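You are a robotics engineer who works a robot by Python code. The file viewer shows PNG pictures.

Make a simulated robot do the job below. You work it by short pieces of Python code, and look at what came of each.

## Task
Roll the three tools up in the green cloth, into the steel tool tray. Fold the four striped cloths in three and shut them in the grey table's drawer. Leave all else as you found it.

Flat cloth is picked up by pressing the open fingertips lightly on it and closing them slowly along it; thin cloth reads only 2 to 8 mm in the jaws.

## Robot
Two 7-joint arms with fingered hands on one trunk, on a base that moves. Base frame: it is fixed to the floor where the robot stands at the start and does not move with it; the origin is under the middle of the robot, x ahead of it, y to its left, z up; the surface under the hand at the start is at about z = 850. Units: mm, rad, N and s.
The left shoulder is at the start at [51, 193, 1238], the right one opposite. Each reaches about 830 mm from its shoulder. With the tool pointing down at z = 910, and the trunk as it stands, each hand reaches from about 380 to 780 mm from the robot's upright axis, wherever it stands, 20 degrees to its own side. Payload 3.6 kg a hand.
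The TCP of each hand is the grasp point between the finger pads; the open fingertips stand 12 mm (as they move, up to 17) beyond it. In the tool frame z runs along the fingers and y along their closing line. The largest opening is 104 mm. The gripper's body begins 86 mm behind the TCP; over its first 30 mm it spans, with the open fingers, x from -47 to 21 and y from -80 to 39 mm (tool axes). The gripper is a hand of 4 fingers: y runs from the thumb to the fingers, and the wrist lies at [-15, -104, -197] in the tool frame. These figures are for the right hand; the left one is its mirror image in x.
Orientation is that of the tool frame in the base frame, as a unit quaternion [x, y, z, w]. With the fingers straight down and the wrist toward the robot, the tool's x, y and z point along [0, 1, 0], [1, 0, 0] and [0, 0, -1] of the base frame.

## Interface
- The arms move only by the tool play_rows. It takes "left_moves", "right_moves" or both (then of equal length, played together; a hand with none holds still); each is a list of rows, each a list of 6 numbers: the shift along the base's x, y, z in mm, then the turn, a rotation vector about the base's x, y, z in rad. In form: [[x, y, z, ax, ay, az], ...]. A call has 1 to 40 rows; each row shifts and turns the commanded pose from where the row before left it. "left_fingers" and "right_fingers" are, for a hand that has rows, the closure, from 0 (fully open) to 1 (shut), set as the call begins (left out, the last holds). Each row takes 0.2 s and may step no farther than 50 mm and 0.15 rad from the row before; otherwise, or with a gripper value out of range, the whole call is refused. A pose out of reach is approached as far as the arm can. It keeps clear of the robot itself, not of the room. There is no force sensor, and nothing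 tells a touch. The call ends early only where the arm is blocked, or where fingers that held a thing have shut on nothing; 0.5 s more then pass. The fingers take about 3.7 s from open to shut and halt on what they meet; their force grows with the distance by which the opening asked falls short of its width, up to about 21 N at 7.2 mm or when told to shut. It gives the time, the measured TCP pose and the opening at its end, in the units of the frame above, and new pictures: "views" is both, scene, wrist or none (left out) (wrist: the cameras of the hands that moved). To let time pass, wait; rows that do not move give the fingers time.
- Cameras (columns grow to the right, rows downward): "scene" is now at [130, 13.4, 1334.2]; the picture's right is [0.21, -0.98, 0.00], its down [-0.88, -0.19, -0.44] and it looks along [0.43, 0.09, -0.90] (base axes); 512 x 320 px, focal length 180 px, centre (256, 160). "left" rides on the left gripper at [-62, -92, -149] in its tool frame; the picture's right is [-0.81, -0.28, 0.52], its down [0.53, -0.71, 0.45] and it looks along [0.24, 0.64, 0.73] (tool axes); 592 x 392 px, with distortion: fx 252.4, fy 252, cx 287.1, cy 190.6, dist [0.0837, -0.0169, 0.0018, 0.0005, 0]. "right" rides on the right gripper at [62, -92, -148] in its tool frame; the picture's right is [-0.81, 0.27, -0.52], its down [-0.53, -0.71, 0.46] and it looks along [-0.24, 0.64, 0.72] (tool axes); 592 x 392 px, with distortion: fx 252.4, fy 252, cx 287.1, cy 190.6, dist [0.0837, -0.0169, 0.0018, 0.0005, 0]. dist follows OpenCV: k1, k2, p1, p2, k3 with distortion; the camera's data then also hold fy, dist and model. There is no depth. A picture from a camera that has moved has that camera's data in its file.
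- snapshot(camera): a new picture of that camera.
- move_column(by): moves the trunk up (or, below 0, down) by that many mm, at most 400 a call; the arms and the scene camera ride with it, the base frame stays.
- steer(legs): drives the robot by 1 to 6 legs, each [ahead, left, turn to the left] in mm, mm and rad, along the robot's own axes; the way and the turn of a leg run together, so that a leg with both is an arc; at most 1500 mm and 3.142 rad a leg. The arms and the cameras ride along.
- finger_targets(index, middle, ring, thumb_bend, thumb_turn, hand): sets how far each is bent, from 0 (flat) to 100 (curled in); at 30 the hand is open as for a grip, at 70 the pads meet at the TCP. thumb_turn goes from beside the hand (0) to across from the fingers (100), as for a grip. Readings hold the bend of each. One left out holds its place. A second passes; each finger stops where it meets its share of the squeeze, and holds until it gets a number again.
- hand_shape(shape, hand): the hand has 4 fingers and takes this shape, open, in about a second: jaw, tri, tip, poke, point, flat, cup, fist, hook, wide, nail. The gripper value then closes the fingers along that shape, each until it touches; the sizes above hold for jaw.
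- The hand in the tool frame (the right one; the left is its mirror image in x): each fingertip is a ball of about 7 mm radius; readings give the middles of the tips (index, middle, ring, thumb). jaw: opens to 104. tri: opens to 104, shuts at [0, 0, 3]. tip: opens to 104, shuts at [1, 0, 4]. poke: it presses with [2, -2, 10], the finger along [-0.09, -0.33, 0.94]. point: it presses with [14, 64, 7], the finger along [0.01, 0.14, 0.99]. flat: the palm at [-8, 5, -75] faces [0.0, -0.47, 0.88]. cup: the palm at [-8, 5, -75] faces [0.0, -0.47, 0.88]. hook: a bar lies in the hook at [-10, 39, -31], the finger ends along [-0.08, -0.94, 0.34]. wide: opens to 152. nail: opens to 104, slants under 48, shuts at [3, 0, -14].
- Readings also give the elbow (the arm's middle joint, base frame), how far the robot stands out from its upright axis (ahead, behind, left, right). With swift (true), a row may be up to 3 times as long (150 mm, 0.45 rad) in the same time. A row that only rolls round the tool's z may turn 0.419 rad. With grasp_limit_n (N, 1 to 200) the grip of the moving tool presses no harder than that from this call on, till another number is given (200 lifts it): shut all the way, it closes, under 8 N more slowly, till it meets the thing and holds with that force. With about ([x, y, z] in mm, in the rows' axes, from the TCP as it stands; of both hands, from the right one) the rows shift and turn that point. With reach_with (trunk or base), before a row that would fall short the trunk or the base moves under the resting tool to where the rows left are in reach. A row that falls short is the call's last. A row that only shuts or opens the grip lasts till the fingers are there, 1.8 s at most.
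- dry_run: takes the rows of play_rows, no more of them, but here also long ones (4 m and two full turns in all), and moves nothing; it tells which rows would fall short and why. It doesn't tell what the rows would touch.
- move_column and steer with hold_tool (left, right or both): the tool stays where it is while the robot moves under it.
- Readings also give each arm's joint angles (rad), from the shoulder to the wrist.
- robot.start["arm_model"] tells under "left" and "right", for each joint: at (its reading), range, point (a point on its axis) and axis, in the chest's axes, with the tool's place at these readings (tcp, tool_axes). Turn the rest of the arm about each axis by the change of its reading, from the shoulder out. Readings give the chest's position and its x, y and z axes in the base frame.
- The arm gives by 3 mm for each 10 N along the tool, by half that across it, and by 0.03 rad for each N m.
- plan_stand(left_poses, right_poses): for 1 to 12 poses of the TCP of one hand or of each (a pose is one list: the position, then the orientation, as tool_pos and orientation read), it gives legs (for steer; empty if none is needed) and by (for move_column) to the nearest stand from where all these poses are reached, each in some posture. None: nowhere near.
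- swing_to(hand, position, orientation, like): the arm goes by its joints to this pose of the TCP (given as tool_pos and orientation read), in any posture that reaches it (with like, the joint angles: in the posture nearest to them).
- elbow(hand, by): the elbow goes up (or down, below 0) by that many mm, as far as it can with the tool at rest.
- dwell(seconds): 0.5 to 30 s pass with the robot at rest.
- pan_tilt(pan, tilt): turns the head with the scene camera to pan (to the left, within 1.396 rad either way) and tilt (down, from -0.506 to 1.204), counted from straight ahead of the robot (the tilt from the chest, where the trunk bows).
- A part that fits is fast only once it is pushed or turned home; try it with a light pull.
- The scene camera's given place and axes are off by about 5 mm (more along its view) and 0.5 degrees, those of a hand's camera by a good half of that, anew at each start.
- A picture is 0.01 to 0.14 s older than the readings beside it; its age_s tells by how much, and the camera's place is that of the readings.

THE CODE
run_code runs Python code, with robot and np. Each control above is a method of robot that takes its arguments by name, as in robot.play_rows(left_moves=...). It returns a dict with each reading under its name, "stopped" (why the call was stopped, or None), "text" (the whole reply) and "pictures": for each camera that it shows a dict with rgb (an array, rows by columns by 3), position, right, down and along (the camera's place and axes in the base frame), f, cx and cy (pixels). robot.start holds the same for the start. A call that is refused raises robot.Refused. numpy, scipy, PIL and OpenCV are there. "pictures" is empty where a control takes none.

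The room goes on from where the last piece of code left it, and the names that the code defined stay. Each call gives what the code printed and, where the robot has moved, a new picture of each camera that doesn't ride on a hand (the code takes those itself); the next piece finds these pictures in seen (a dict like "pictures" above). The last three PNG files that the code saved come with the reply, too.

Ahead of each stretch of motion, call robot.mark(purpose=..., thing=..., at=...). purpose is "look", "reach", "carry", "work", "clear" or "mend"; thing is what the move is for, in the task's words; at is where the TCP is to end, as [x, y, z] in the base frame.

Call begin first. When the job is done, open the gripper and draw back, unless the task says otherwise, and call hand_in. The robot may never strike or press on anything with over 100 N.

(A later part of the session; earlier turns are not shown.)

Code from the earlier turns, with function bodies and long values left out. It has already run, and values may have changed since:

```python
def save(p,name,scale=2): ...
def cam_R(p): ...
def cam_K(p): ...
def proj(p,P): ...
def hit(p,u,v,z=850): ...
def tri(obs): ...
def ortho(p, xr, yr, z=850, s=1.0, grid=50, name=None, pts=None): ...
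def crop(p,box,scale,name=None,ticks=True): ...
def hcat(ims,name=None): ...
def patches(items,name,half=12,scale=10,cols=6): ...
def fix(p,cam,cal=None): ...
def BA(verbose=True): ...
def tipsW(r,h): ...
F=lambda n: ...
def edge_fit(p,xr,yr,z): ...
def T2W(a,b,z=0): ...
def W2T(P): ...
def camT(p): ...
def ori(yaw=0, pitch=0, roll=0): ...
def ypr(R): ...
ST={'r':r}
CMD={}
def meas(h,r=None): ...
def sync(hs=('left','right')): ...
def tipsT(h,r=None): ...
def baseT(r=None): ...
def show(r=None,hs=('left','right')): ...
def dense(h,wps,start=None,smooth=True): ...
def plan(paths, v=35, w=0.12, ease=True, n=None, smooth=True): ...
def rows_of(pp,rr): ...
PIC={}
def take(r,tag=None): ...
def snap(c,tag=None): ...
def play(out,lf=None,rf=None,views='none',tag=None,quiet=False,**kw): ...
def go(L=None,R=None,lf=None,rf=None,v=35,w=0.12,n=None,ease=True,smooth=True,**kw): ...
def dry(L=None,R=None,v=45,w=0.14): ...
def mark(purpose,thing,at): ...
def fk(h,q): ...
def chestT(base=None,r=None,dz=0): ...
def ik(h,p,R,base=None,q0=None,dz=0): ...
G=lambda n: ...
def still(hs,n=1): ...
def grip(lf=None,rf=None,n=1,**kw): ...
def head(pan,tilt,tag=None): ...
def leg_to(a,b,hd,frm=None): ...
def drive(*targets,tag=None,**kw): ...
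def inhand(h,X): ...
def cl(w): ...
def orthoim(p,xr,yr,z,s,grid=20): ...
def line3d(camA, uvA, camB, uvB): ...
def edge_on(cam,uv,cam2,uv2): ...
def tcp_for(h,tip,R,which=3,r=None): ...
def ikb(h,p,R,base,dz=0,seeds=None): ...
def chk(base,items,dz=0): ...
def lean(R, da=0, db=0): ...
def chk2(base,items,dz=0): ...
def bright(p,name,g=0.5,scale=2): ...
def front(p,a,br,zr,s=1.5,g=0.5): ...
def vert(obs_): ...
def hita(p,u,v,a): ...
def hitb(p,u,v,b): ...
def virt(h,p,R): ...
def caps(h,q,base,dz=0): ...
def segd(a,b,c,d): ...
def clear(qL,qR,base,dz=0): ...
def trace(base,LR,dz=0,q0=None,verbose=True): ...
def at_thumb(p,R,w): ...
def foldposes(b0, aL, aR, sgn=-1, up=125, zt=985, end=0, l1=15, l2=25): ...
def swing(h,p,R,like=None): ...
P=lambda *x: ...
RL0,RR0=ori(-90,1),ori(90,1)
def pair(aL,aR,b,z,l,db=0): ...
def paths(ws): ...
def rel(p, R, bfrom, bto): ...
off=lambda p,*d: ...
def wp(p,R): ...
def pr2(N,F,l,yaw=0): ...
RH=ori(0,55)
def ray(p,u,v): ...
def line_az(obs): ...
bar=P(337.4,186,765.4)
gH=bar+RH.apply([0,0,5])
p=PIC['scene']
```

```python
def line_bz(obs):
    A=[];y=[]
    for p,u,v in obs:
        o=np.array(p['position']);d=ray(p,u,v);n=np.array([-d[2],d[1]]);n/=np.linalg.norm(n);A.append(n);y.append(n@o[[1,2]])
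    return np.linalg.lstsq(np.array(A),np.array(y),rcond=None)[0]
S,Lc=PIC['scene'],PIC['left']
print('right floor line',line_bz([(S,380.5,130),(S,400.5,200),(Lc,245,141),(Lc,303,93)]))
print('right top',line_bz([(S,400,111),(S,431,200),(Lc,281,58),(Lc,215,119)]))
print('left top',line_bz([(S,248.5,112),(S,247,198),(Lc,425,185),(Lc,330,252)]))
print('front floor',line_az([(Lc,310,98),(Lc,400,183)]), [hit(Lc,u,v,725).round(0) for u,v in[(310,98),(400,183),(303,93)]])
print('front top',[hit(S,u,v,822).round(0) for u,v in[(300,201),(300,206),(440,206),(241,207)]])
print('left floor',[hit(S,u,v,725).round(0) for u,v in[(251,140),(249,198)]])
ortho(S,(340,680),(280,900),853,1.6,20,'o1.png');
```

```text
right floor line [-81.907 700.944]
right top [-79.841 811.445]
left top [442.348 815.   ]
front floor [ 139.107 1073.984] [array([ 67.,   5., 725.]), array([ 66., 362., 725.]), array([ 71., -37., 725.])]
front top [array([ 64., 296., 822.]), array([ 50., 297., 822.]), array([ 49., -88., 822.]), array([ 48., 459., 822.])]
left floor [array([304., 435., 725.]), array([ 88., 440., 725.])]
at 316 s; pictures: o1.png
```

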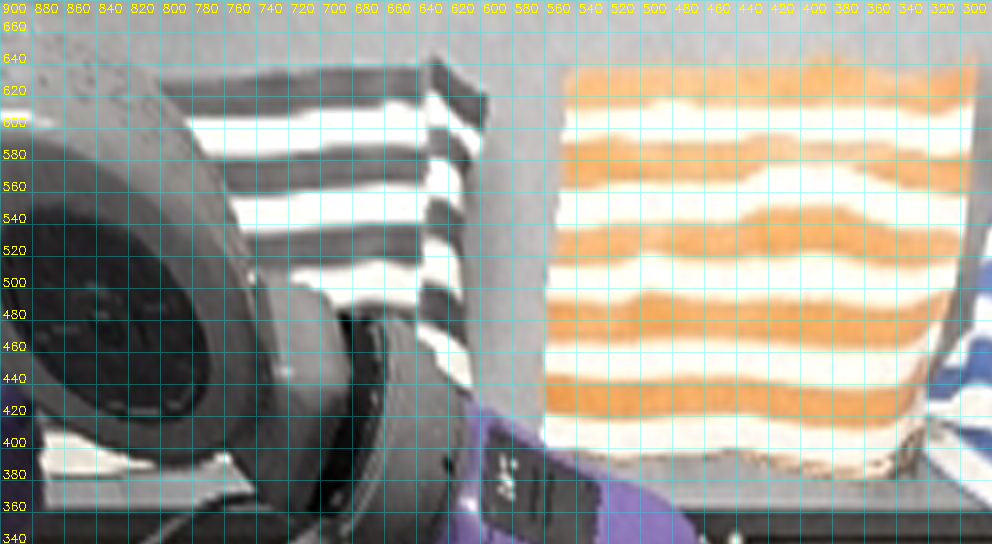

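```python
b=baseT()
for u,v in [(460,190),(472,150),(512,68),(522,55),(545,2)]:
    print([(hitb(Lc,u,v,b[1]+bb)-[b[0],b[1],0]).round(0) for bb in(-70,-110)])
q0={'left':np.array(ST['r']['left_joint angles']),'right':np.array([1.2,0.3,-0.7,1.2,1.2,-1.4,-0.9])}
for B in [(5,390,10),(10,420,12)]:
    print(B);trace(B,[pair(415,598,440,861,0),pair(400,585,430,1030,-5)],q0=q0)
for B in [(-215,370,0),(-230,380,5)]:
    print(B);trace(B,[pair(112,297,430,1030,-5),pair(108,293,425,865,-5),pair(108,293,300,738,-15)],q0=q0)
```

```text
[array([114., -70., 589.]), array([  87., -110.,  508.])]
[array([ 86., -70., 679.]), array([  54., -110.,  612.])]
[array([ 32., -70., 784.]), array([  -9., -110.,  736.])]
[array([ 21., -70., 793.]), array([ -22., -110.,  746.])]
[array([  2., -70., 840.]), array([ -44., -110.,  801.])]
(5, 390, 10)
  l e0 q[ 1.2  0.5 -1.2  1.7  1.4 -1.1 -0.8] r e0 q[ 1.3  0.2 -0.6  0.9  1.2 -1.3 -1.1] hands 95 palm/cam body 222 Rfore table 48 Lpalm maxb 803
  l e0 q[ 1.4  0.4 -0.9  1.9  1.4 -1.6 -0.4] r e0 q[ 1.4  0.3 -0.5  1.3  1.2 -1.6 -0.8] hands 92 palm/bulb body 175 Lcam table 193 Rupper maxb 780
(10, 420, 12)
  l e0 q[ 1.3  0.4 -1.2  1.6  1.4 -1.1 -0.8] r e0 q[ 1.2  0.3 -0.6  1.   1.2 -1.4 -1.1] hands 95 palm/cam body 214 Lbulb table 48 Lpalm maxb 813
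  l e0 q[ 1.4  0.3 -1.   1.9  1.4 -1.6 -0.4] r e0 q[ 1.3  0.4 -0.4  1.4  1.3 -1.6 -0.8] hands 89 palm/bulb body 161 Lcam table 184 Rupper maxb 786
(-215, 370, 0)
  l e0 q[ 1.5  0.9 -1.   2.3  1.6 -1.3 -0.2] r e0 q[ 1.3  0.1 -0.6  1.4  1.2 -1.6 -0.7] hands 97 palm/cam body 125 Lcam table 178 Rupper maxb 835
  l e0 q[ 1.   0.8 -1.1  2.2  1.2 -1.2 -0.5] r e0 q[ 1.1  0.1 -0.7  1.2  1.1 -1.3 -1. ] hands 97 palm/cam body 168 Lcam table 51 Lpalm maxb 821
  l e0 q[ 0.9  0.3 -1.2  1.6  0.7 -1.2 -0.4] r e0 q[ 1.   0.2 -0.4  0.7  1.3 -1.3 -1.7] hands 93 wrist/bulb body 153 Lbulb table -80 Lpalm maxb 668
(-230, 380, 5)
  l e0 q[ 1.5  0.7 -1.1  2.2  1.5 -1.4 -0.3] r e0 q[ 1.3  0.2 -0.6  1.5  1.3 -1.6 -0.7] hands 97 palm/cam body 132 Lcam table 176 Rupper maxb 827
  l e0 q[ 1.1  0.6 -1.1  2.   1.2 -1.2 -0.5] r e0 q[ 1.1  0.2 -0.6  1.3  1.2 -1.4 -1. ] hands 97 palm/cam body 177 Lcam table 51 Lpalm maxb 810
  l e0 q[ 1.   0.1 -1.3  1.5  0.8 -1.2 -0.5] r e0 q[ 1.   0.3 -0.3  0.7  1.4 -1.3 -1.7] hands 91 wrist/bulb body 154 Lbulb table -80 Lpalm maxb 657
at 316 s; pictures: none, as the robot has not moved
```

```python
crop(S,(195,220,315,310),8,'c1.png');crop(Lc,(430,0,592,290),3,'c2.png')
for s,l in [((279,252),(480,163)),((286,292),(535,68)),((276,235),(455,190))]:
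    q=tri([(S,*s),(Lc,*l)]);print((q[0]-[b[0],b[1],0]).round(0),np.round(q[1],1))
```

```text
[ 53. -93. 586.] [0.6 1.6]
[-31. -93. 725.] [1.8 5.2]
[109. -87. 563.] [0.4 1.1]
at 316 s; pictures: c1.png, c2.png
```

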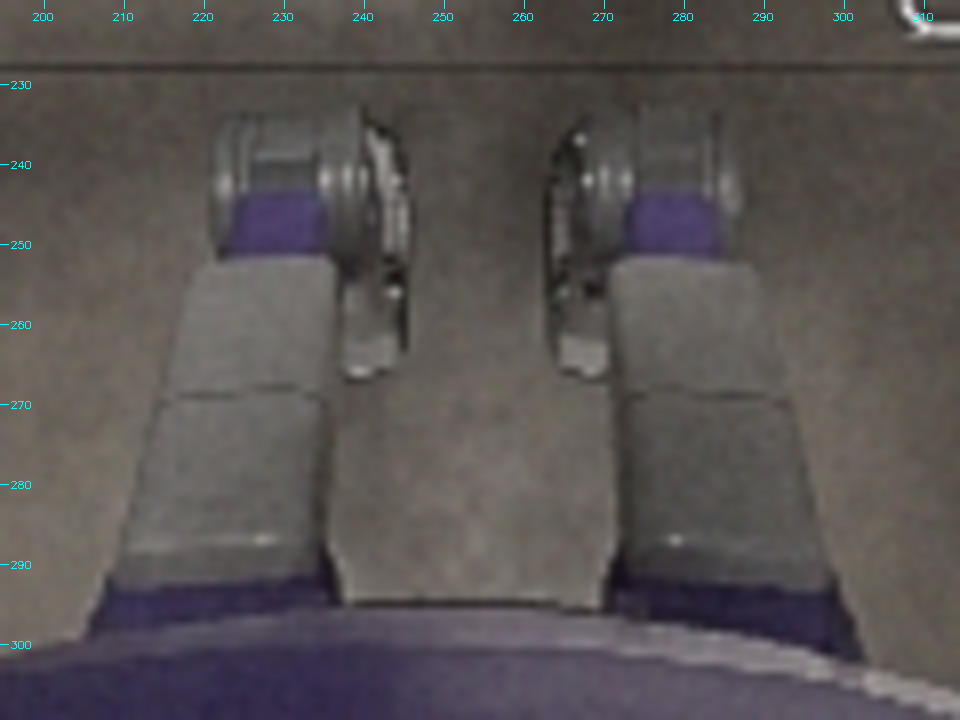

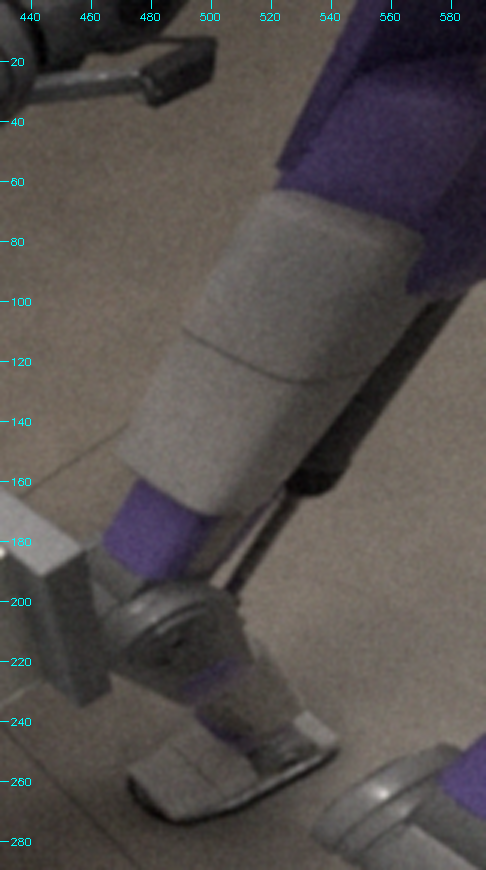

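```python
mark('clear','drawer',CMD['right'][0]+[-30,0,30])
grip(None,cl(32),n=1,quiet=True)
B=(0,410,11);B0=baseT()
Lt=rel(P(414,437,925),RL0,B,B0);Rt=rel(P(597,425,925),RR0,B,B0)
pr=CMD['right'][0];pl,Rl=CMD['left']
R_=[(pr-RH.apply([0,0,38]),RH),(P(10,185,880),ori(0,42)),(P(200,215,945),ori(28,18)),(P(380,270,940),ori(60,5)),Rt]
L=[(pl,Rl),(pl,Rl),(pl+[10,-10,0],Rl),(0.5*(pl+Lt[0]),ori(-98,2)),Lt]
print(Lt[0],Rt[0])
out=plan({'left':L,'right':R_},35,0.13,True,None,True)
q0={h:np.array(ST['r'][h+'_joint angles']) for h in('left','right')}
trace(None,[((out['left'][0][i],out['left'][1][i]),(out['right'][0][i],out['right'][1][i])) for i in range(0,len(out['left'][0]),3)],q0=q0)
d=dry(L,R_)
assert 'every row is in reach' in d['text']
mark('reach','orange striped cloth',(597,425,861))
go(L,R_,lf=cl(46),rf=cl(46),w=0.13)
```

```text
[273.884 368.977 925.   ] [450.948 321.217 925.   ]
  l e0 q[ 1.2  0.9 -1.1  2.2  1.5 -1.1 -0.6] r e0 q[-0.6  0.2 -0.1  1.6  0.3  1.1 -0.1] hands 281 upper/upper body 95 Rbulb table -112 Rwrist maxb 903
  l e0 q[ 1.   0.9 -0.9  2.2  1.4 -1.2 -0.6] r e0 q[-0.9  0.2  0.   1.9  0.3  0.9 -0.1] hands 281 upper/upper body 90 Rbulb table -43 Rwrist maxb 889
  l e0 q[ 0.9  0.8 -0.7  2.2  1.4 -1.3 -0.6] r e0 q[-1.1  0.3  0.2  2.4  0.3  0.4  0. ] hands 281 upper/upper body 54 Rcam table 74 Rwrist maxb 875
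  l e0 q[ 0.9  0.7 -0.7  2.2  1.4 -1.4 -0.6] r e32 q[-0.6  0.3  0.5  2.5  1.4 -0.6 -0.8] hands 245 palm/palm body 127 Rbulb table 100 Rpalm maxb 859
  l e0 q[ 0.9  0.6 -0.7  2.1  1.3 -1.5 -0.6] r e0 q[ 0.1  0.6  0.2  2.4  0.9 -1.2 -0.2] hands 179 palm/palm body 179 Rcam table 83 Rupper maxb 840
  l e0 q[ 0.9  0.5 -0.7  2.1  1.3 -1.5 -0.6] r e0 q[ 0.7  0.6 -0.2  2.   1.1 -1.4 -0.4] hands 145 palm/palm body 186 Lcam table 96 Rupper maxb 809
  l e0 q[ 1.   0.3 -0.8  1.9  1.2 -1.5 -0.7] r e0 q[ 1.1  0.4 -0.4  1.4  1.1 -1.5 -0.9] hands 117 palm/palm body 196 Lbulb table 108 Lupper maxb 757
right hand would fall short: row 5, 6, 7, 8, 9, 10 (row 5: joint 4 at its end (1 is at the shoulder); short by 10.0 mm and 0.035 rad; another posture of the arm reaches the last pose; with reach_with the robot looks for a place from which the rows are in reach)
left fingertips at the last pose, as now bent (base frame): [[303.0, 305.0, 921.0], [320.0, 299.0, 921.0], [334.0, 293.0, 925.0], [329.0, 362.0, 921.0]]
right fingertips at the last pose, as now bent (base frame): [[490.0, 285.0, 922.0], [505.0, 279.0, 922.0], [521.0, 274.0, 926.0], [480.0, 237.0, 922.0]]
Traceback (most recent call last):
  File "code129", line 14, in <module>
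    assert 'every row is in reach' in d['text']
           ^^^^^^^^^^^^^^^^^^^^^^^^^^^^^^^^^^^^
AssertionError
at 318 s; pictures: scene
```

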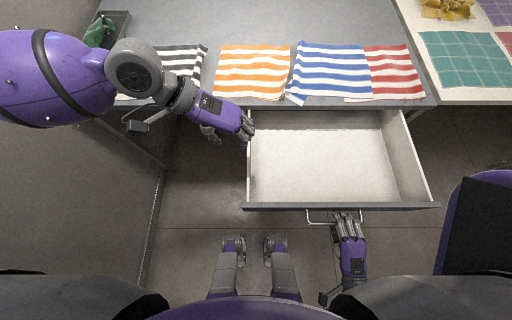

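```python
R_=[(pr-RH.apply([0,0,38]),RH),(P(-5,185,875),ori(0,60)),(P(130,185,930),ori(0,56)),(P(290,210,945),ori(14,34)),(P(400,275,938),ori(52,11)),Rt]
L=[(pl,Rl),(pl,Rl),(pl,Rl),(pl+[10,-10,0],Rl),(0.5*(pl+Lt[0]),ori(-98,2)),Lt]
out=plan({'left':L,'right':R_},38,0.13,True,None,True)
trace(None,[((out['left'][0][i],out['left'][1][i]),(out['right'][0][i],out['right'][1][i])) for i in range(0,len(out['left'][0]),2)],q0=q0)
d=dry(L,R_)
assert 'every row is in reach' in d['text']
mark('reach','orange striped cloth',(597,425,861))
go(L,R_,lf=cl(46),rf=cl(46),v=38,w=0.13)
```

```text
l e0 q[ 1.2  0.9 -1.1  2.2  1.5 -1.1 -0.6] r e0 q[-0.6  0.2 -0.1  1.6  0.3  1.1 -0.1] hands 281 upper/upper body 95 Rbulb table -112 Rwrist maxb 903
  l e0 q[ 1.   0.9 -0.9  2.2  1.4 -1.2 -0.6] r e0 q[-0.8  0.2 -0.   1.6  0.3  1.1 -0.1] hands 281 upper/upper body 98 Rbulb table -88 Rwrist maxb 889
  l e0 q[ 0.9  0.8 -0.7  2.2  1.4 -1.3 -0.6] r e0 q[-0.9  0.2  0.   1.9  0.3  1.1 -0.1] hands 281 upper/upper body 79 Rcam table -27 Rwrist maxb 875
  l e0 q[ 0.8  0.7 -0.7  2.2  1.4 -1.4 -0.6] r e0 q[-1.   0.2  0.1  2.1  0.2  0.9 -0. ] hands 281 upper/upper body 61 Rcam table 16 Rwrist maxb 865
  l e0 q[ 0.8  0.7 -0.6  2.2  1.4 -1.4 -0.6] r e0 q[-0.8  0.2  0.1  2.3  0.3  0.5 -0. ] hands 258 fing/fing body 68 Rbulb table 47 Rwrist maxb 857
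  l e0 q[ 0.8  0.7 -0.6  2.2  1.3 -1.5 -0.6] r e0 q[-0.6  0.3  0.2  2.4  0.3 -0.   0. ] hands 233 palm/palm body 90 Rbulb table 84 Rwrist maxb 851
  l e0 q[ 0.8  0.6 -0.6  2.2  1.3 -1.5 -0.6] r e0 q[-0.2  0.5  0.1  2.4  0.4 -0.5  0.1] hands 205 palm/cam body 136 Rbulb table 85 Rupper maxb 841
  l e0 q[ 0.8  0.6 -0.6  2.1  1.3 -1.5 -0.6] r e0 q[ 0.1  0.7  0.   2.3  0.6 -0.7  0.1] hands 187 palm/cam body 180 Lcam table 90 Rupper maxb 831
  l e0 q[ 0.9  0.5 -0.6  2.1  1.3 -1.5 -0.7] r e0 q[ 0.5  0.8 -0.2  2.1  0.9 -0.9 -0.1] hands 174 palm/cam body 183 Lcam table 103 Lupper maxb 815
  l e0 q[ 0.9  0.5 -0.7  2.   1.3 -1.5 -0.7] r e0 q[ 0.8  0.7 -0.3  1.9  1.1 -1.1 -0.3] hands 157 palm/cam body 187 Lcam table 101 Lupper maxb 796
  l e0 q[ 1.   0.4 -0.7  1.9  1.2 -1.6 -0.7] r e0 q[ 1.   0.6 -0.4  1.6  1.2 -1.3 -0.6] hands 139 palm/palm body 193 Lbulb table 102 Lupper maxb 773
  l e0 q[ 1.   0.3 -0.7  1.8  1.2 -1.6 -0.7] r e0 q[ 1.2  0.4 -0.5  1.3  1.2 -1.4 -0.9] hands 117 palm/palm body 196 Lbulb table 106 Lupper maxb 742
  l e0 q[ 1.1  0.2 -0.8  1.7  1.2 -1.6 -0.8] r e0 q[ 1.3  0.3 -0.5  1.1  1.2 -1.5 -1. ] hands 101 palm/bulb body 199 Lbulb table 111 Lupper maxb 721
every row is in reach
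left fingertips at the last pose, as now bent (base frame): [[304.0, 305.0, 922.0], [320.0, 299.0, 922.0], [335.0, 293.0, 926.0], [329.0, 361.0, 921.0]]
right fingertips at the last pose, as now bent (base frame): [[490.0, 285.0, 922.0], [505.0, 279.0, 922.0], [521.0, 274.0, 926.0], [480.0, 236.0, 922.0]]
t 323.2 stopped None base [-137.3  423.9   -0.3] chest z 1243.8 out [640.0, 260.0, 370.0, 360.0]
  left [273.9 368.5 925.2] [-101.3    0.9    0. ] err [ 0.  -0.5  0.2] w 46.5 elb [ 190.  733. 1142.] q [ 1.61  0.48 -1.5   1.72  1.65 -0.97 -0.65] tipz [921.9 921.6 925.9 922.1]
  right [450.1 320.3 926. ] [78.6  0.8  0. ] err [-0.8 -0.9  1. ] w 44.9 elb [ 167.  134. 1084.] q [ 1.33  0.37 -0.66  1.09  1.31 -1.42 -1.01] tipz [922.2 921.9 926.6 922.2]
at 323 s; pictures: scene
```

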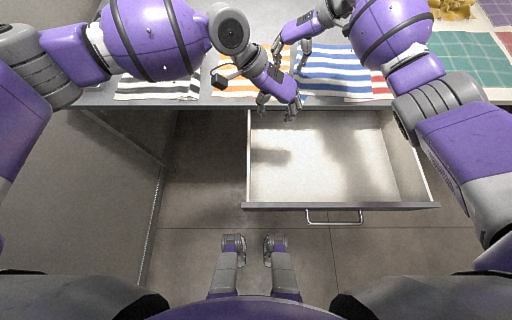

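```python
drive(B)
snap('left');snap('right')
hcat([orthoim(PIC[c],(350,680),(270,620),853,1.3,20) for c in ['scene','left','right']],'o1.png');
save(PIC['left'],'a_left.png');save(PIC['right'],'a_right.png')
```

```text
t 325.1 stopped None base [  1.8 412.9  11.1] chest z 1243.9 out [640.0, 260.0, 370.0, 370.0]
  left [412.4 437.9 925.3] [-89.8   0.9   0.1] err [0. 0. 0.] w 46.5 elb [ 258.  779. 1142.] q [ 1.61  0.48 -1.5   1.72  1.65 -0.97 -0.65] tipz [922.  921.7 926.  922.2]
  right [594.8 426.  926.4] [89.9  0.9 -0.1] err [0. 0. 0.] w 44.9 elb [ 355.  187. 1083.] q [ 1.33  0.38 -0.66  1.09  1.31 -1.42 -1.01] tipz [922.7 922.4 927.1 922.5]
at 325 s; pictures: scene, o1.png, a_left.png, a_right.png
```

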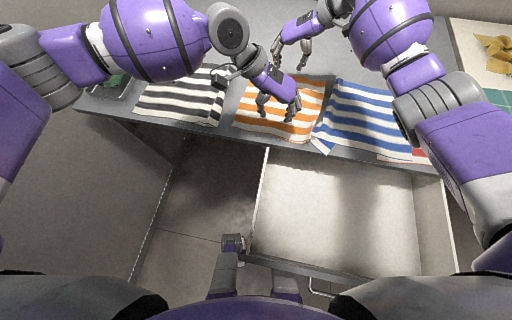

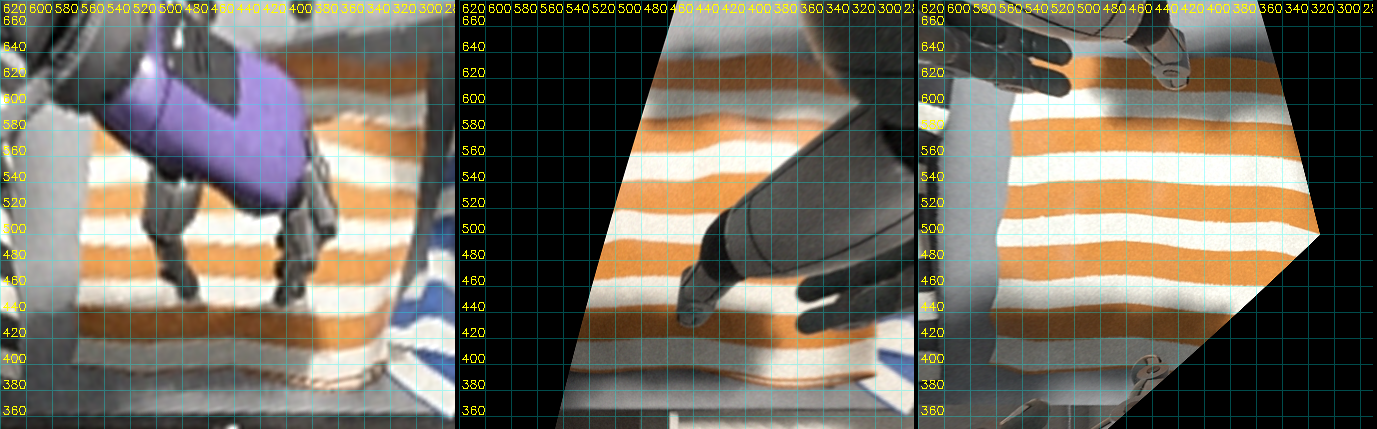

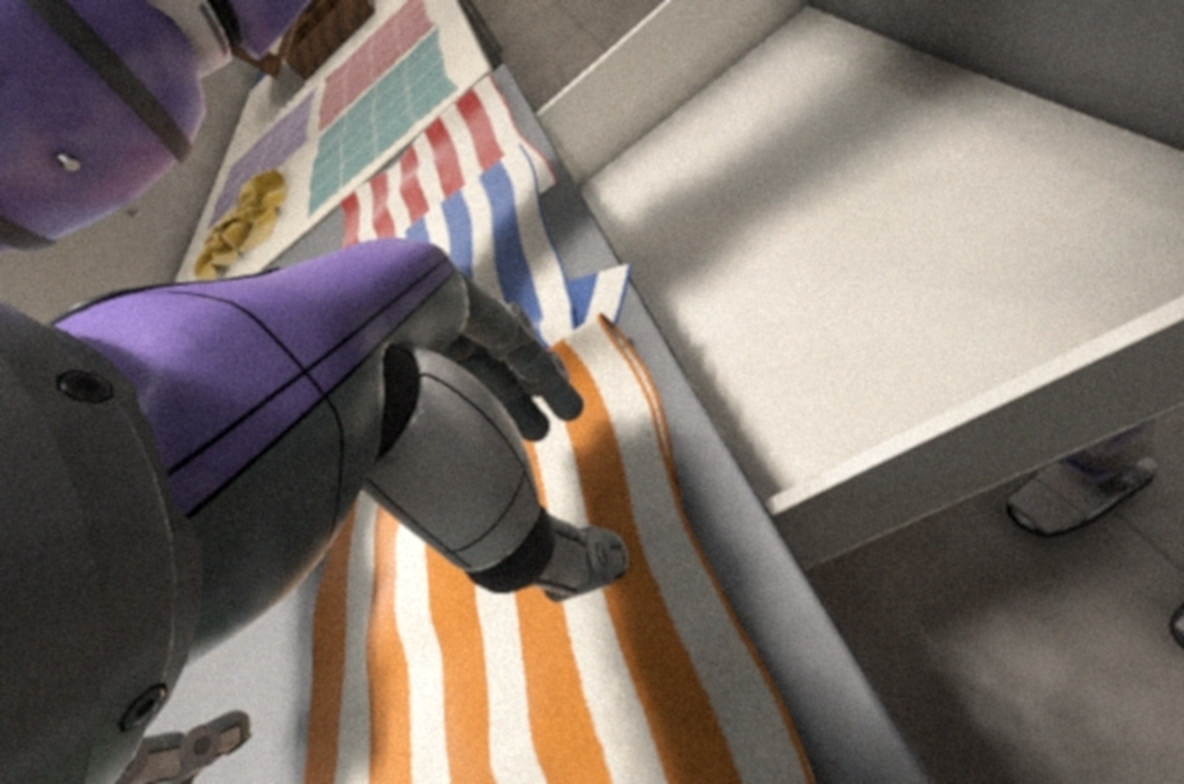

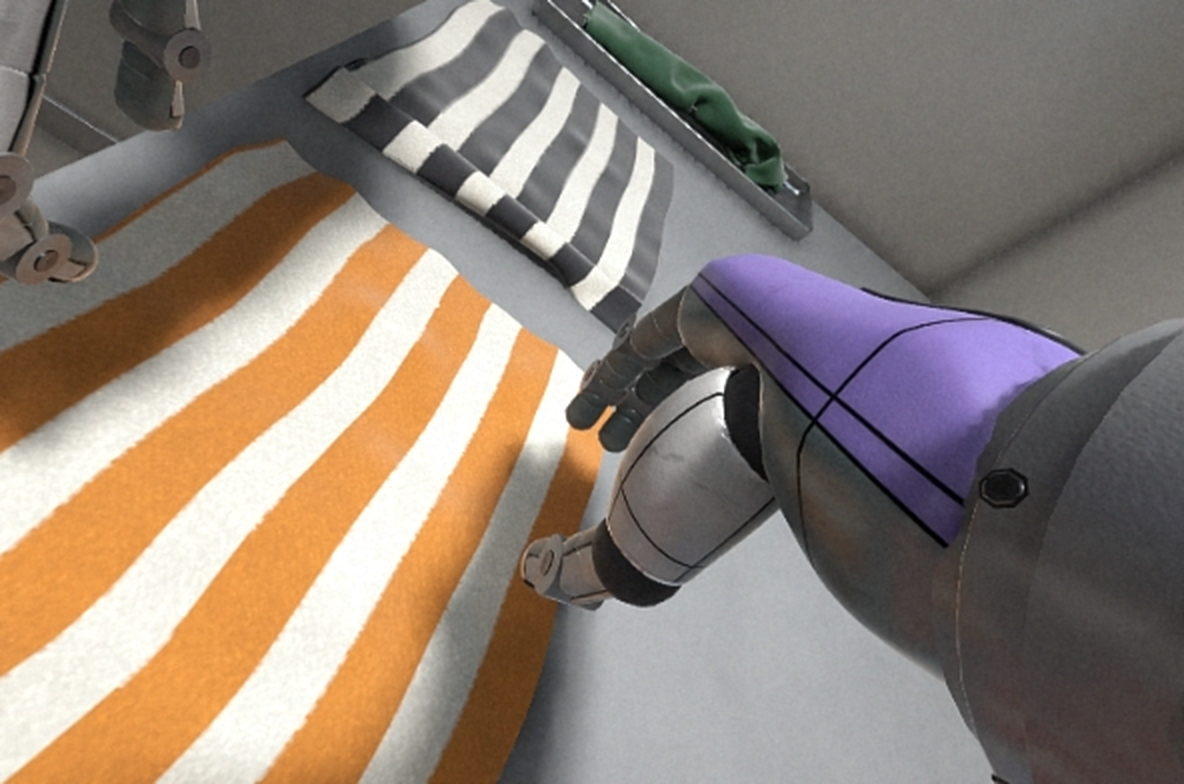

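```python
RL,RR=lean(ori(-93,1),0,2.5),lean(ori(87,1),0,2.5)
mark('reach','orange striped cloth',(414,437,862))
go([(P(414,437,882),RL),(P(414,437,861.7),RL)],[(P(598,425,882),RR),(P(598,425,861.7),RR)],lf=cl(47),rf=cl(47),v=20)
mark('work','orange striped cloth',(405,425,1020))
grip(1,1,n=1)
L=[(P(413,436,890),RL),(P(410,432,935),RL0)]
R_=[(P(598,426,890),RR),(P(597,428,935),RR0)]
go(L,R_,v=20,views='both')
save(PIC['scene'],'a_scene.png'); save(PIC['left'],'a_left.png'); save(PIC['right'],'a_right.png')
```

```text
t 326.7 stopped None base [  2.  412.9  11.2] chest z 1244.1 out [640.0, 260.0, 360.0, 350.0]
  left [414.6 437.3 864.3] [-93.    3.4   0.1] err [0.6 0.3 2.6] w 46.9 elb [ 248.  767. 1104.] q [ 1.47  0.44 -1.5   1.57  1.67 -0.93 -0.89] tipz [861.7 862.1 866.4 859.8]
  right [598.5 425.9 863.1] [87.1 -1.5 -0.1] err [0.5 0.9 1.4] w 46.9 elb [ 348.  201. 1068.] q [ 1.28  0.32 -0.69  0.96  1.24 -1.31 -1.06] tipz [858.1 858.6 862.6 860.9]
t 329.3 stopped None base [  2.  412.8  11.2] chest z 1243.8 out [640.0, 260.0, 360.0, 350.0]
  left [414.7 436.9 864. ] [-93.1   3.5   0.2] err [ 0.7 -0.1  2.3] w 0.0 elb [ 248.  767. 1103.] q [ 1.47  0.44 -1.5   1.57  1.67 -0.92 -0.89] tipz [860.2 859.8 864.  860.6]
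  right [598.5 425.3 863.5] [87.1 -1.6 -0.1] err [0.5 0.3 1.8] w 0.0 elb [ 348.  200. 1067.] q [ 1.27  0.33 -0.69  0.97  1.24 -1.31 -1.06] tipz [859.1 859.4 863.2 859.9]
t 331.2 stopped None base [  2.1 412.9  11.2] chest z 1243.2 out [640.0, 260.0, 370.0, 360.0]
  left [410.8 432.8 935.3] [-90.1   1.1  -0.3] err [0.8 0.8 0.3] w 0.0 elb [ 261.  778. 1144.] q [ 1.61  0.47 -1.48  1.73  1.65 -0.99 -0.63] tipz [931.5 931.  936.  932.4]
  right [597.5 428.3 934.8] [90.   0.8  0.1] err [ 0.5  0.3 -0.2] w 0.0 elb [ 359.  190. 1086.] q [ 1.34  0.36 -0.65  1.08  1.3  -1.44 -1.  ] tipz [930.9 930.7 934.4 930.7]
at 331 s; pictures: scene, a_scene.png, a_left.png, a_right.png
```

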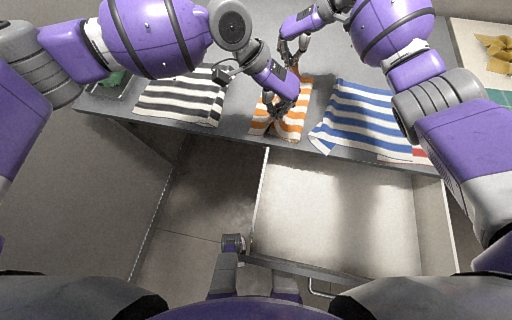

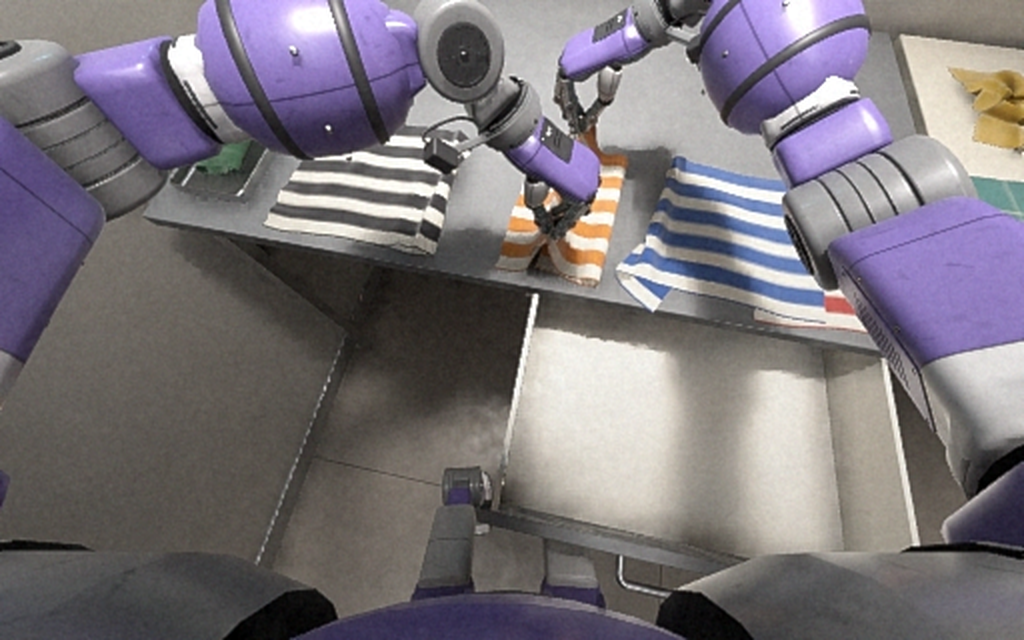

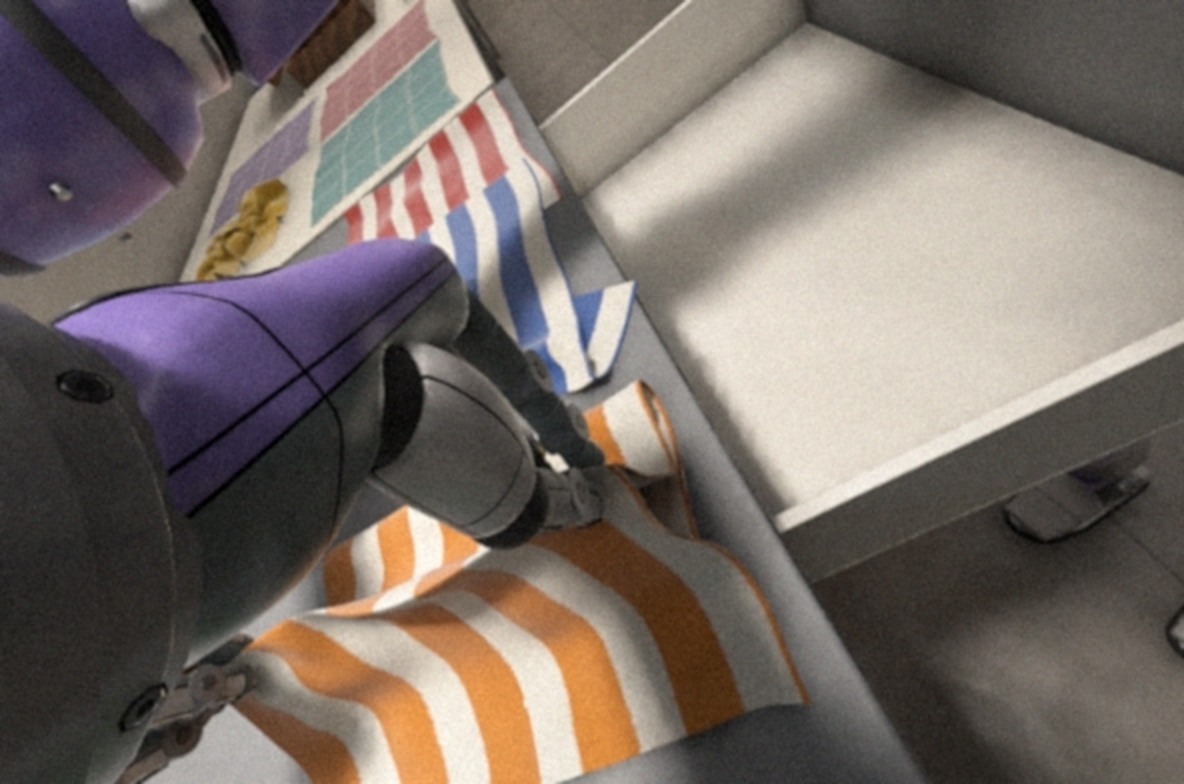

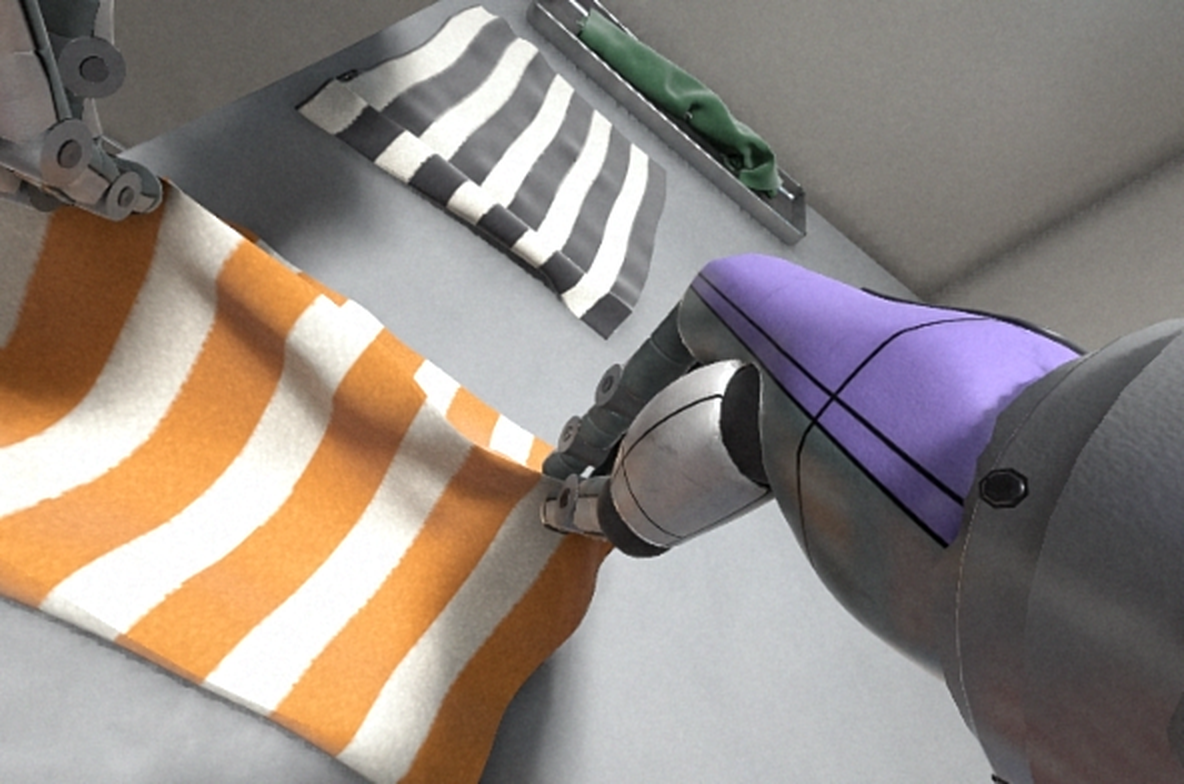

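```python
crop(PIC['left'],(280,175,420,365),5,'c1.png');crop(PIC['scene'],(240,100,320,150),12,'c2.png')
for u,v in [(347,268),(340,240),(322,192),(403,350)]: print(hit(PIC['left'],u,v,852).round(0))
```

```text
[397. 442. 852.]
[391. 415. 852.]
[386. 353. 852.]
[386. 510. 852.]
at 331 s; pictures: c1.png, c2.png
```

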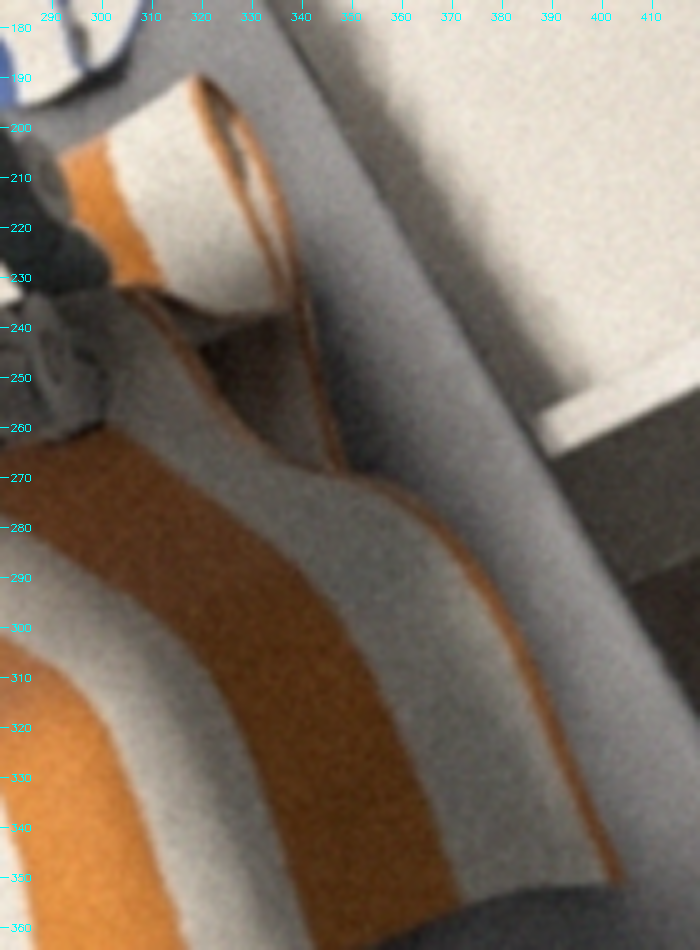

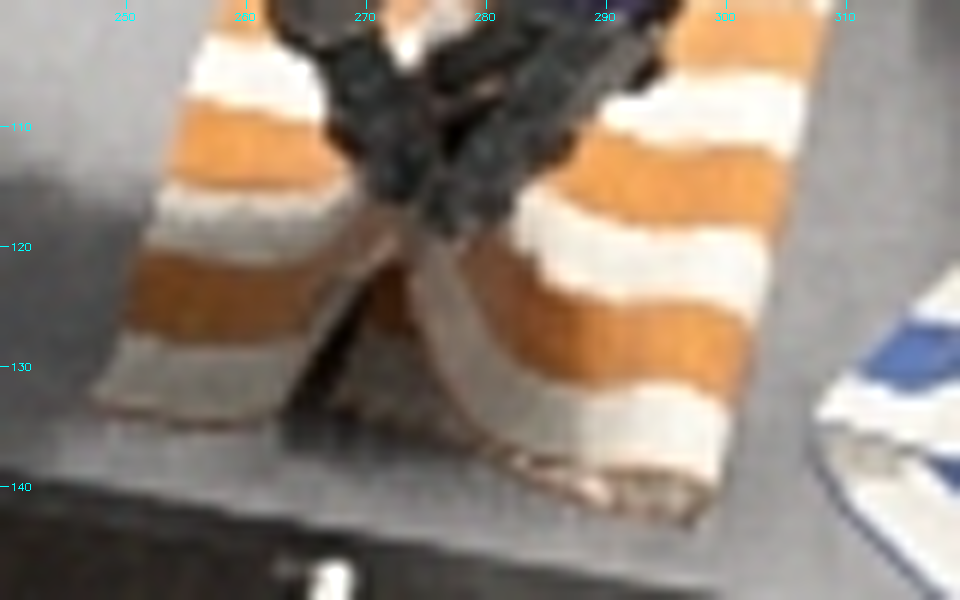

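```python
ws=[pair(408,597,432,1000,-5),pair(404,594,440,1070,-10),pair(400,591,440,1135,-14)]
L,R_=paths(ws)
d=dry(L,R_); assert 'every row is in reach' in d['text']
mark('carry','orange striped cloth',(400,440,1135))
go(L,R_,v=25,views='both')
for c in ('scene','left','right'): snap(c)
save(PIC['scene'],'a_scene.png'); save(PIC['left'],'a_left.png'); save(PIC['right'],'a_right.png')
```

```text
every row is in reach
left fingertips at the last pose, as now bent (base frame): [[447.0, 386.0, 1131.0], [466.0, 384.0, 1131.0], [480.0, 386.0, 1137.0], [456.0, 398.0, 1135.0]]
right fingertips at the last pose, as now bent (base frame): [[636.0, 366.0, 1131.0], [654.0, 363.0, 1131.0], [669.0, 358.0, 1135.0], [641.0, 351.0, 1128.0]]
t 333.9 stopped None base [  2.1 412.9  11.2] chest z 1243.9 out [630.0, 260.0, 340.0, 370.0]
  left [ 400.8  440.1 1135.2] [-90.  -13.1  -0.1] err [0.8 0.1 0.2] w 0.0 elb [ 290.  748. 1281.] q [ 2.07  0.35 -1.36  1.72  1.88 -1.41 -0.36] tipz [1131.2 1130.7 1136.8 1134. ]
  right [ 591.7  440.3 1134.7] [89.9 14.9  0.3] err [ 0.7  0.3 -0.3] w 0.0 elb [ 383.  184. 1149.] q [ 1.55  0.39 -0.47  1.2   1.49 -1.62 -0.78] tipz [1131.7 1131.4 1134.1 1127.9]
at 335 s; pictures: scene, a_scene.png, a_left.png, a_right.png
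```

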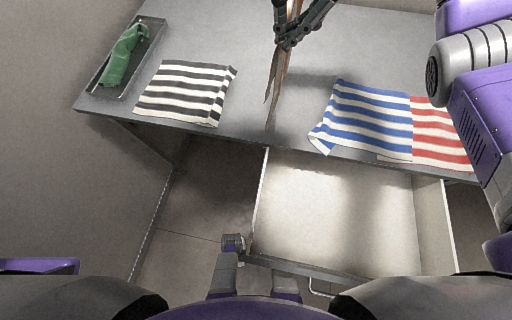

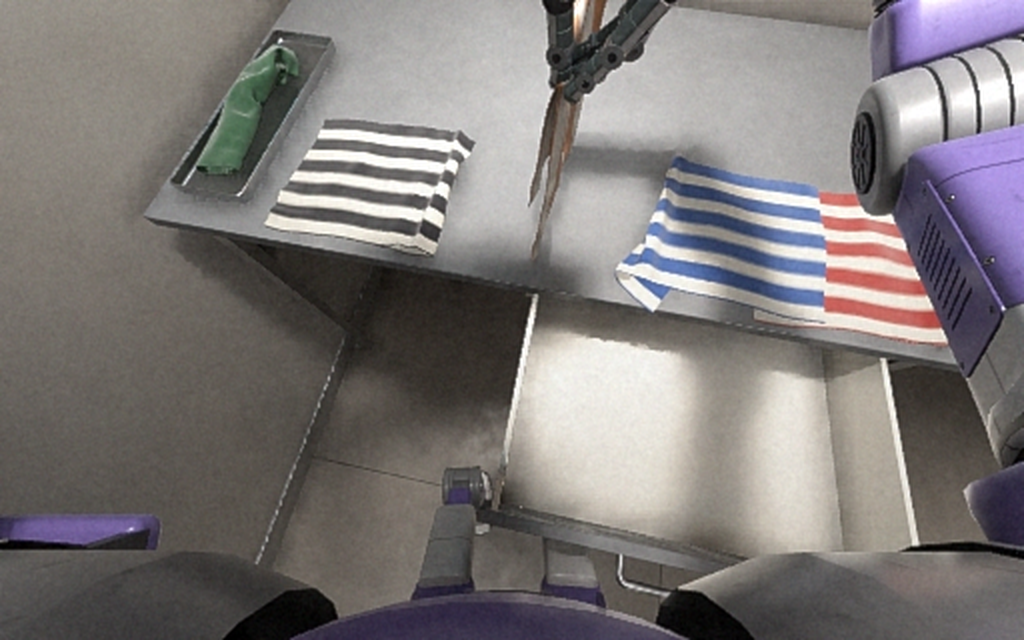

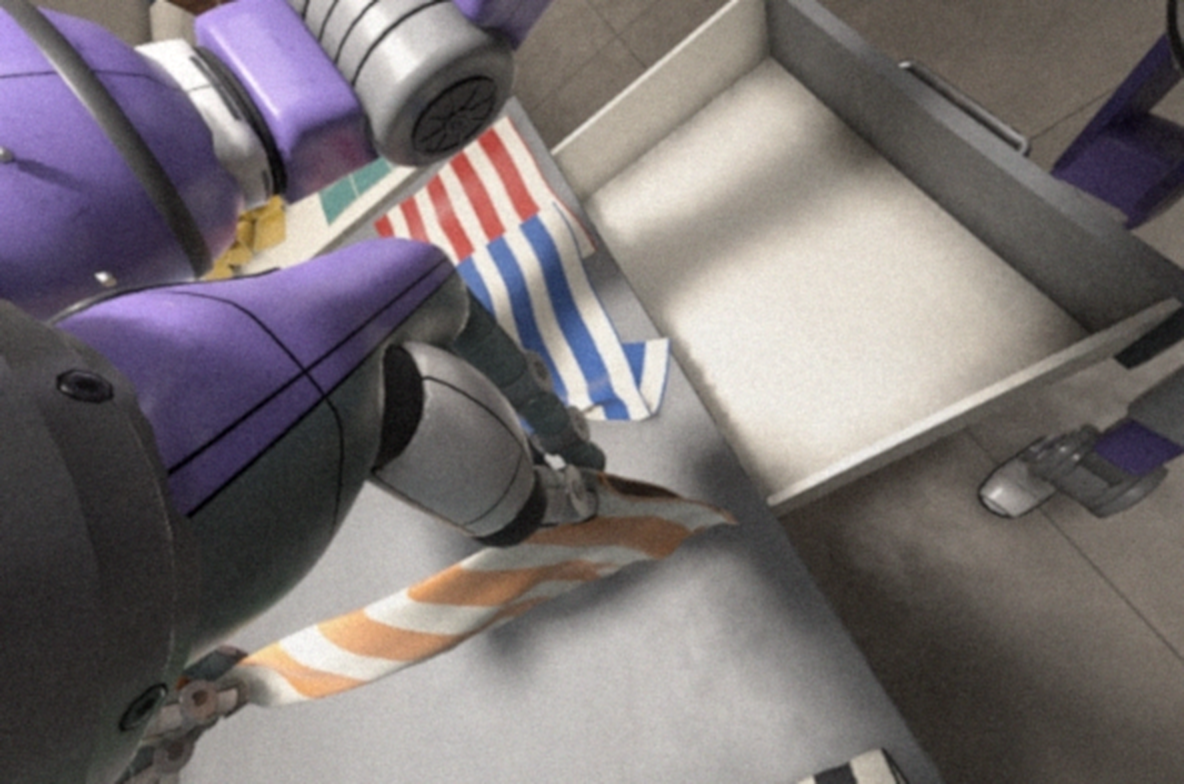

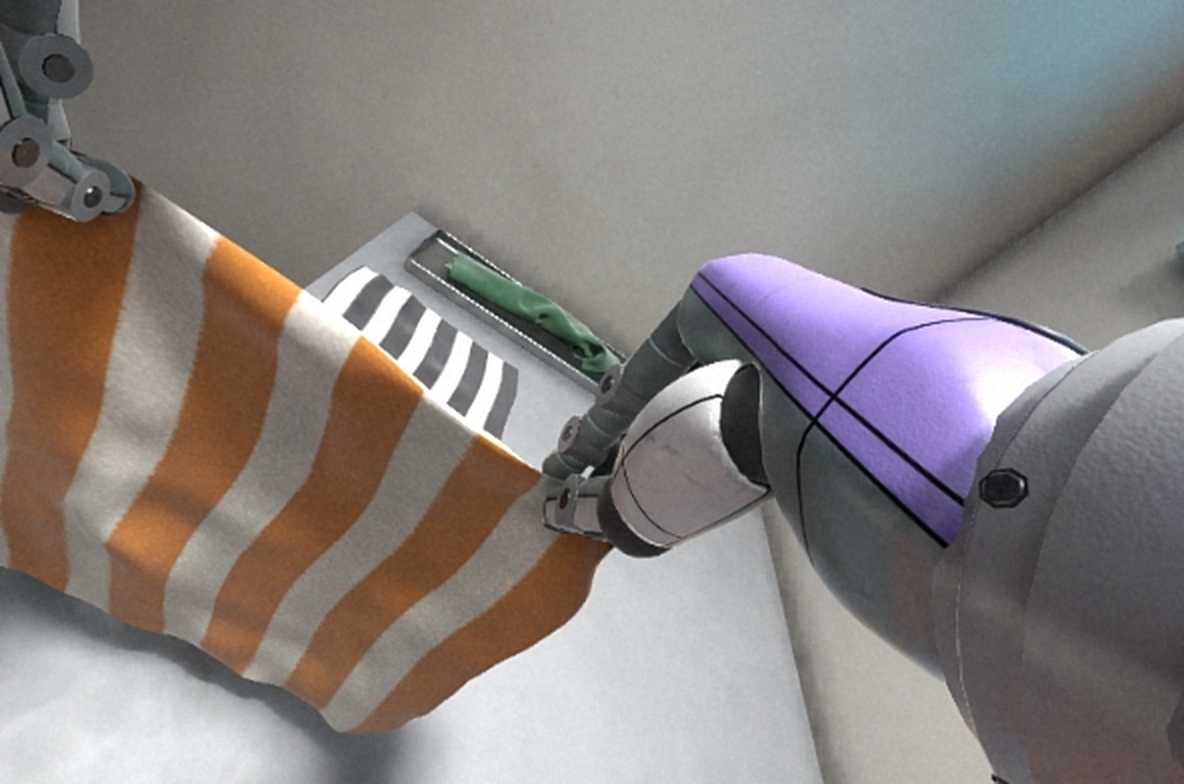

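```python
for s,l in [((267,130),(367,261)),((265,103),(367,261))]:
    q=tri([(PIC['scene'],*s),(PIC['left'],*l)]);print(q[0].round(0),np.round(q[1],1))
print([hitb(PIC['right'],u,v,436).round(0) for u,v in[(172,366),(200,364),(120,339),(55,306),(0,284)]])
B=(-188,50,4)
q0={h:np.array(ST['r'][h+'_joint angles']) for h in('left','right')}
e=trace(B,[pair(125,316,60,1115,-14),pair(110,301,72,1000,-10),pair(110,301,-58,860,0),pair(110,301,68,740,15)],q0=q0)
if e<1:
    mark('carry','orange striped cloth',(110,72,1000))
    drive(B)
    L,R_=paths([pair(130,321,55,1118,-13),pair(110,301,72,1015,-10)])
    d=dry(L,R_)
```

```text
[390. 451. 881.] [0.1 0.2]
[ 375.  464. 1012.] [1.2 2.6]
[array([606., 436., 854.]), array([629., 436., 890.]), array([534., 436., 873.]), array([461., 436., 894.]), array([410., 436., 898.])]
  l e0 q[ 1.7  0.4 -1.   2.2  1.7 -1.6  0.1] r e0 q[ 1.4  0.3 -0.4  1.6  1.5 -1.7 -0.6] hands 101 palm/cam body 90 Lcam table 191 Rupper maxb 425
  l e0 q[ 1.3  0.5 -1.   2.3  1.3 -1.6 -0.1] r e0 q[ 1.1  0.3 -0.5  1.6  1.3 -1.6 -0.7] hands 101 palm/cam body 84 Lcam table 135 Rupper maxb 449
  l e0 q[ 1.   0.3 -1.2  1.9  0.9 -1.2 -0.3] r e0 q[ 0.9  0.5 -0.5  1.5  1.3 -1.5 -1.1] hands 92 palm/bulb body 120 Lcam table 47 Lpalm maxb 365
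  l e0 q[ 0.5  0.5 -0.8  1.7  1.3 -1.  -1.2] r e0 q[ 1.   0.1 -0.8  1.1  0.9 -1.3 -1. ] hands 101 palm/cam body 184 Lbulb table -78 Rpalm maxb 443
t 339.2 stopped None base [-192.1   47.1    4.5] chest z 1244.0 out [630.0, 260.0, 340.0, 370.0]
  left [ 207.6   29.8 1135. ] [-96.6 -13.1  -0.1] err [0. 0. 0.] w 0.0 elb [ 133.  349. 1281.] q [ 2.07  0.35 -1.36  1.72  1.88 -1.41 -0.36] tipz [1131.  1130.5 1136.6 1133.8]
  right [ 397.2    8.1 1134.6] [83.3 14.8  0.3] err [0. 0. 0.] w 0.0 elb [ 161. -221. 1149.] q [ 1.55  0.39 -0.47  1.2   1.49 -1.62 -0.78] tipz [1131.6 1131.3 1134.  1127.8]
every row is in reach
left fingertips at the last pose, as now bent (base frame): [[112.0, 59.0, 1011.0], [131.0, 56.0, 1011.0], [145.0, 59.0, 1017.0], [122.0, 68.0, 1014.0]]
right fingertips at the last pose, as now bent (base frame): [[301.0, 38.0, 1011.0], [319.0, 36.0, 1011.0], [334.0, 30.0, 1015.0], [306.0, 23.0, 1009.0]]
at 340 s; pictures: scene
```

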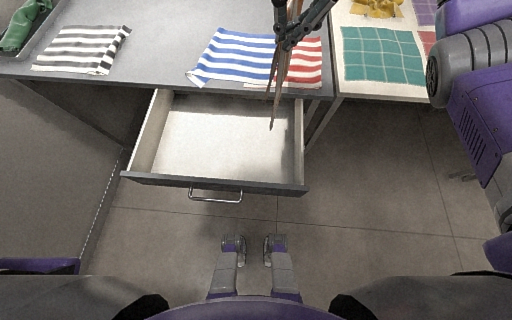

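```python
go(L,R_,v=22,views='both')
for c in ('scene','left','right'): snap(c)
save(PIC['scene'],'a_scene.png'); save(PIC['left'],'a_left.png'); save(PIC['right'],'a_right.png')
```

```text
t 343.6 stopped None base [-192.3   46.9    4.5] chest z 1243.9 out [560.0, 260.0, 420.0, 370.0]
  left [ 109.5   72.4 1015. ] [-89.9  -8.8  -0.1] err [-0.5  0.4  0. ] w 0.0 elb [  91.  432. 1215.] q [ 1.86  0.66 -1.52  2.29  1.53 -1.12 -0.02] tipz [1011.1 1010.5 1016.4 1013. ]
  right [ 300.8   72.3 1014.4] [90.1 10.9  0. ] err [-0.2  0.3 -0.6] w 0.0 elb [ 113. -224. 1056.] q [ 1.2   0.39 -0.57  1.64  1.39 -1.49 -0.69] tipz [1011.1 1010.9 1013.9 1008.3]
at 344 s; pictures: scene, a_scene.png, a_left.png, a_right.png
```

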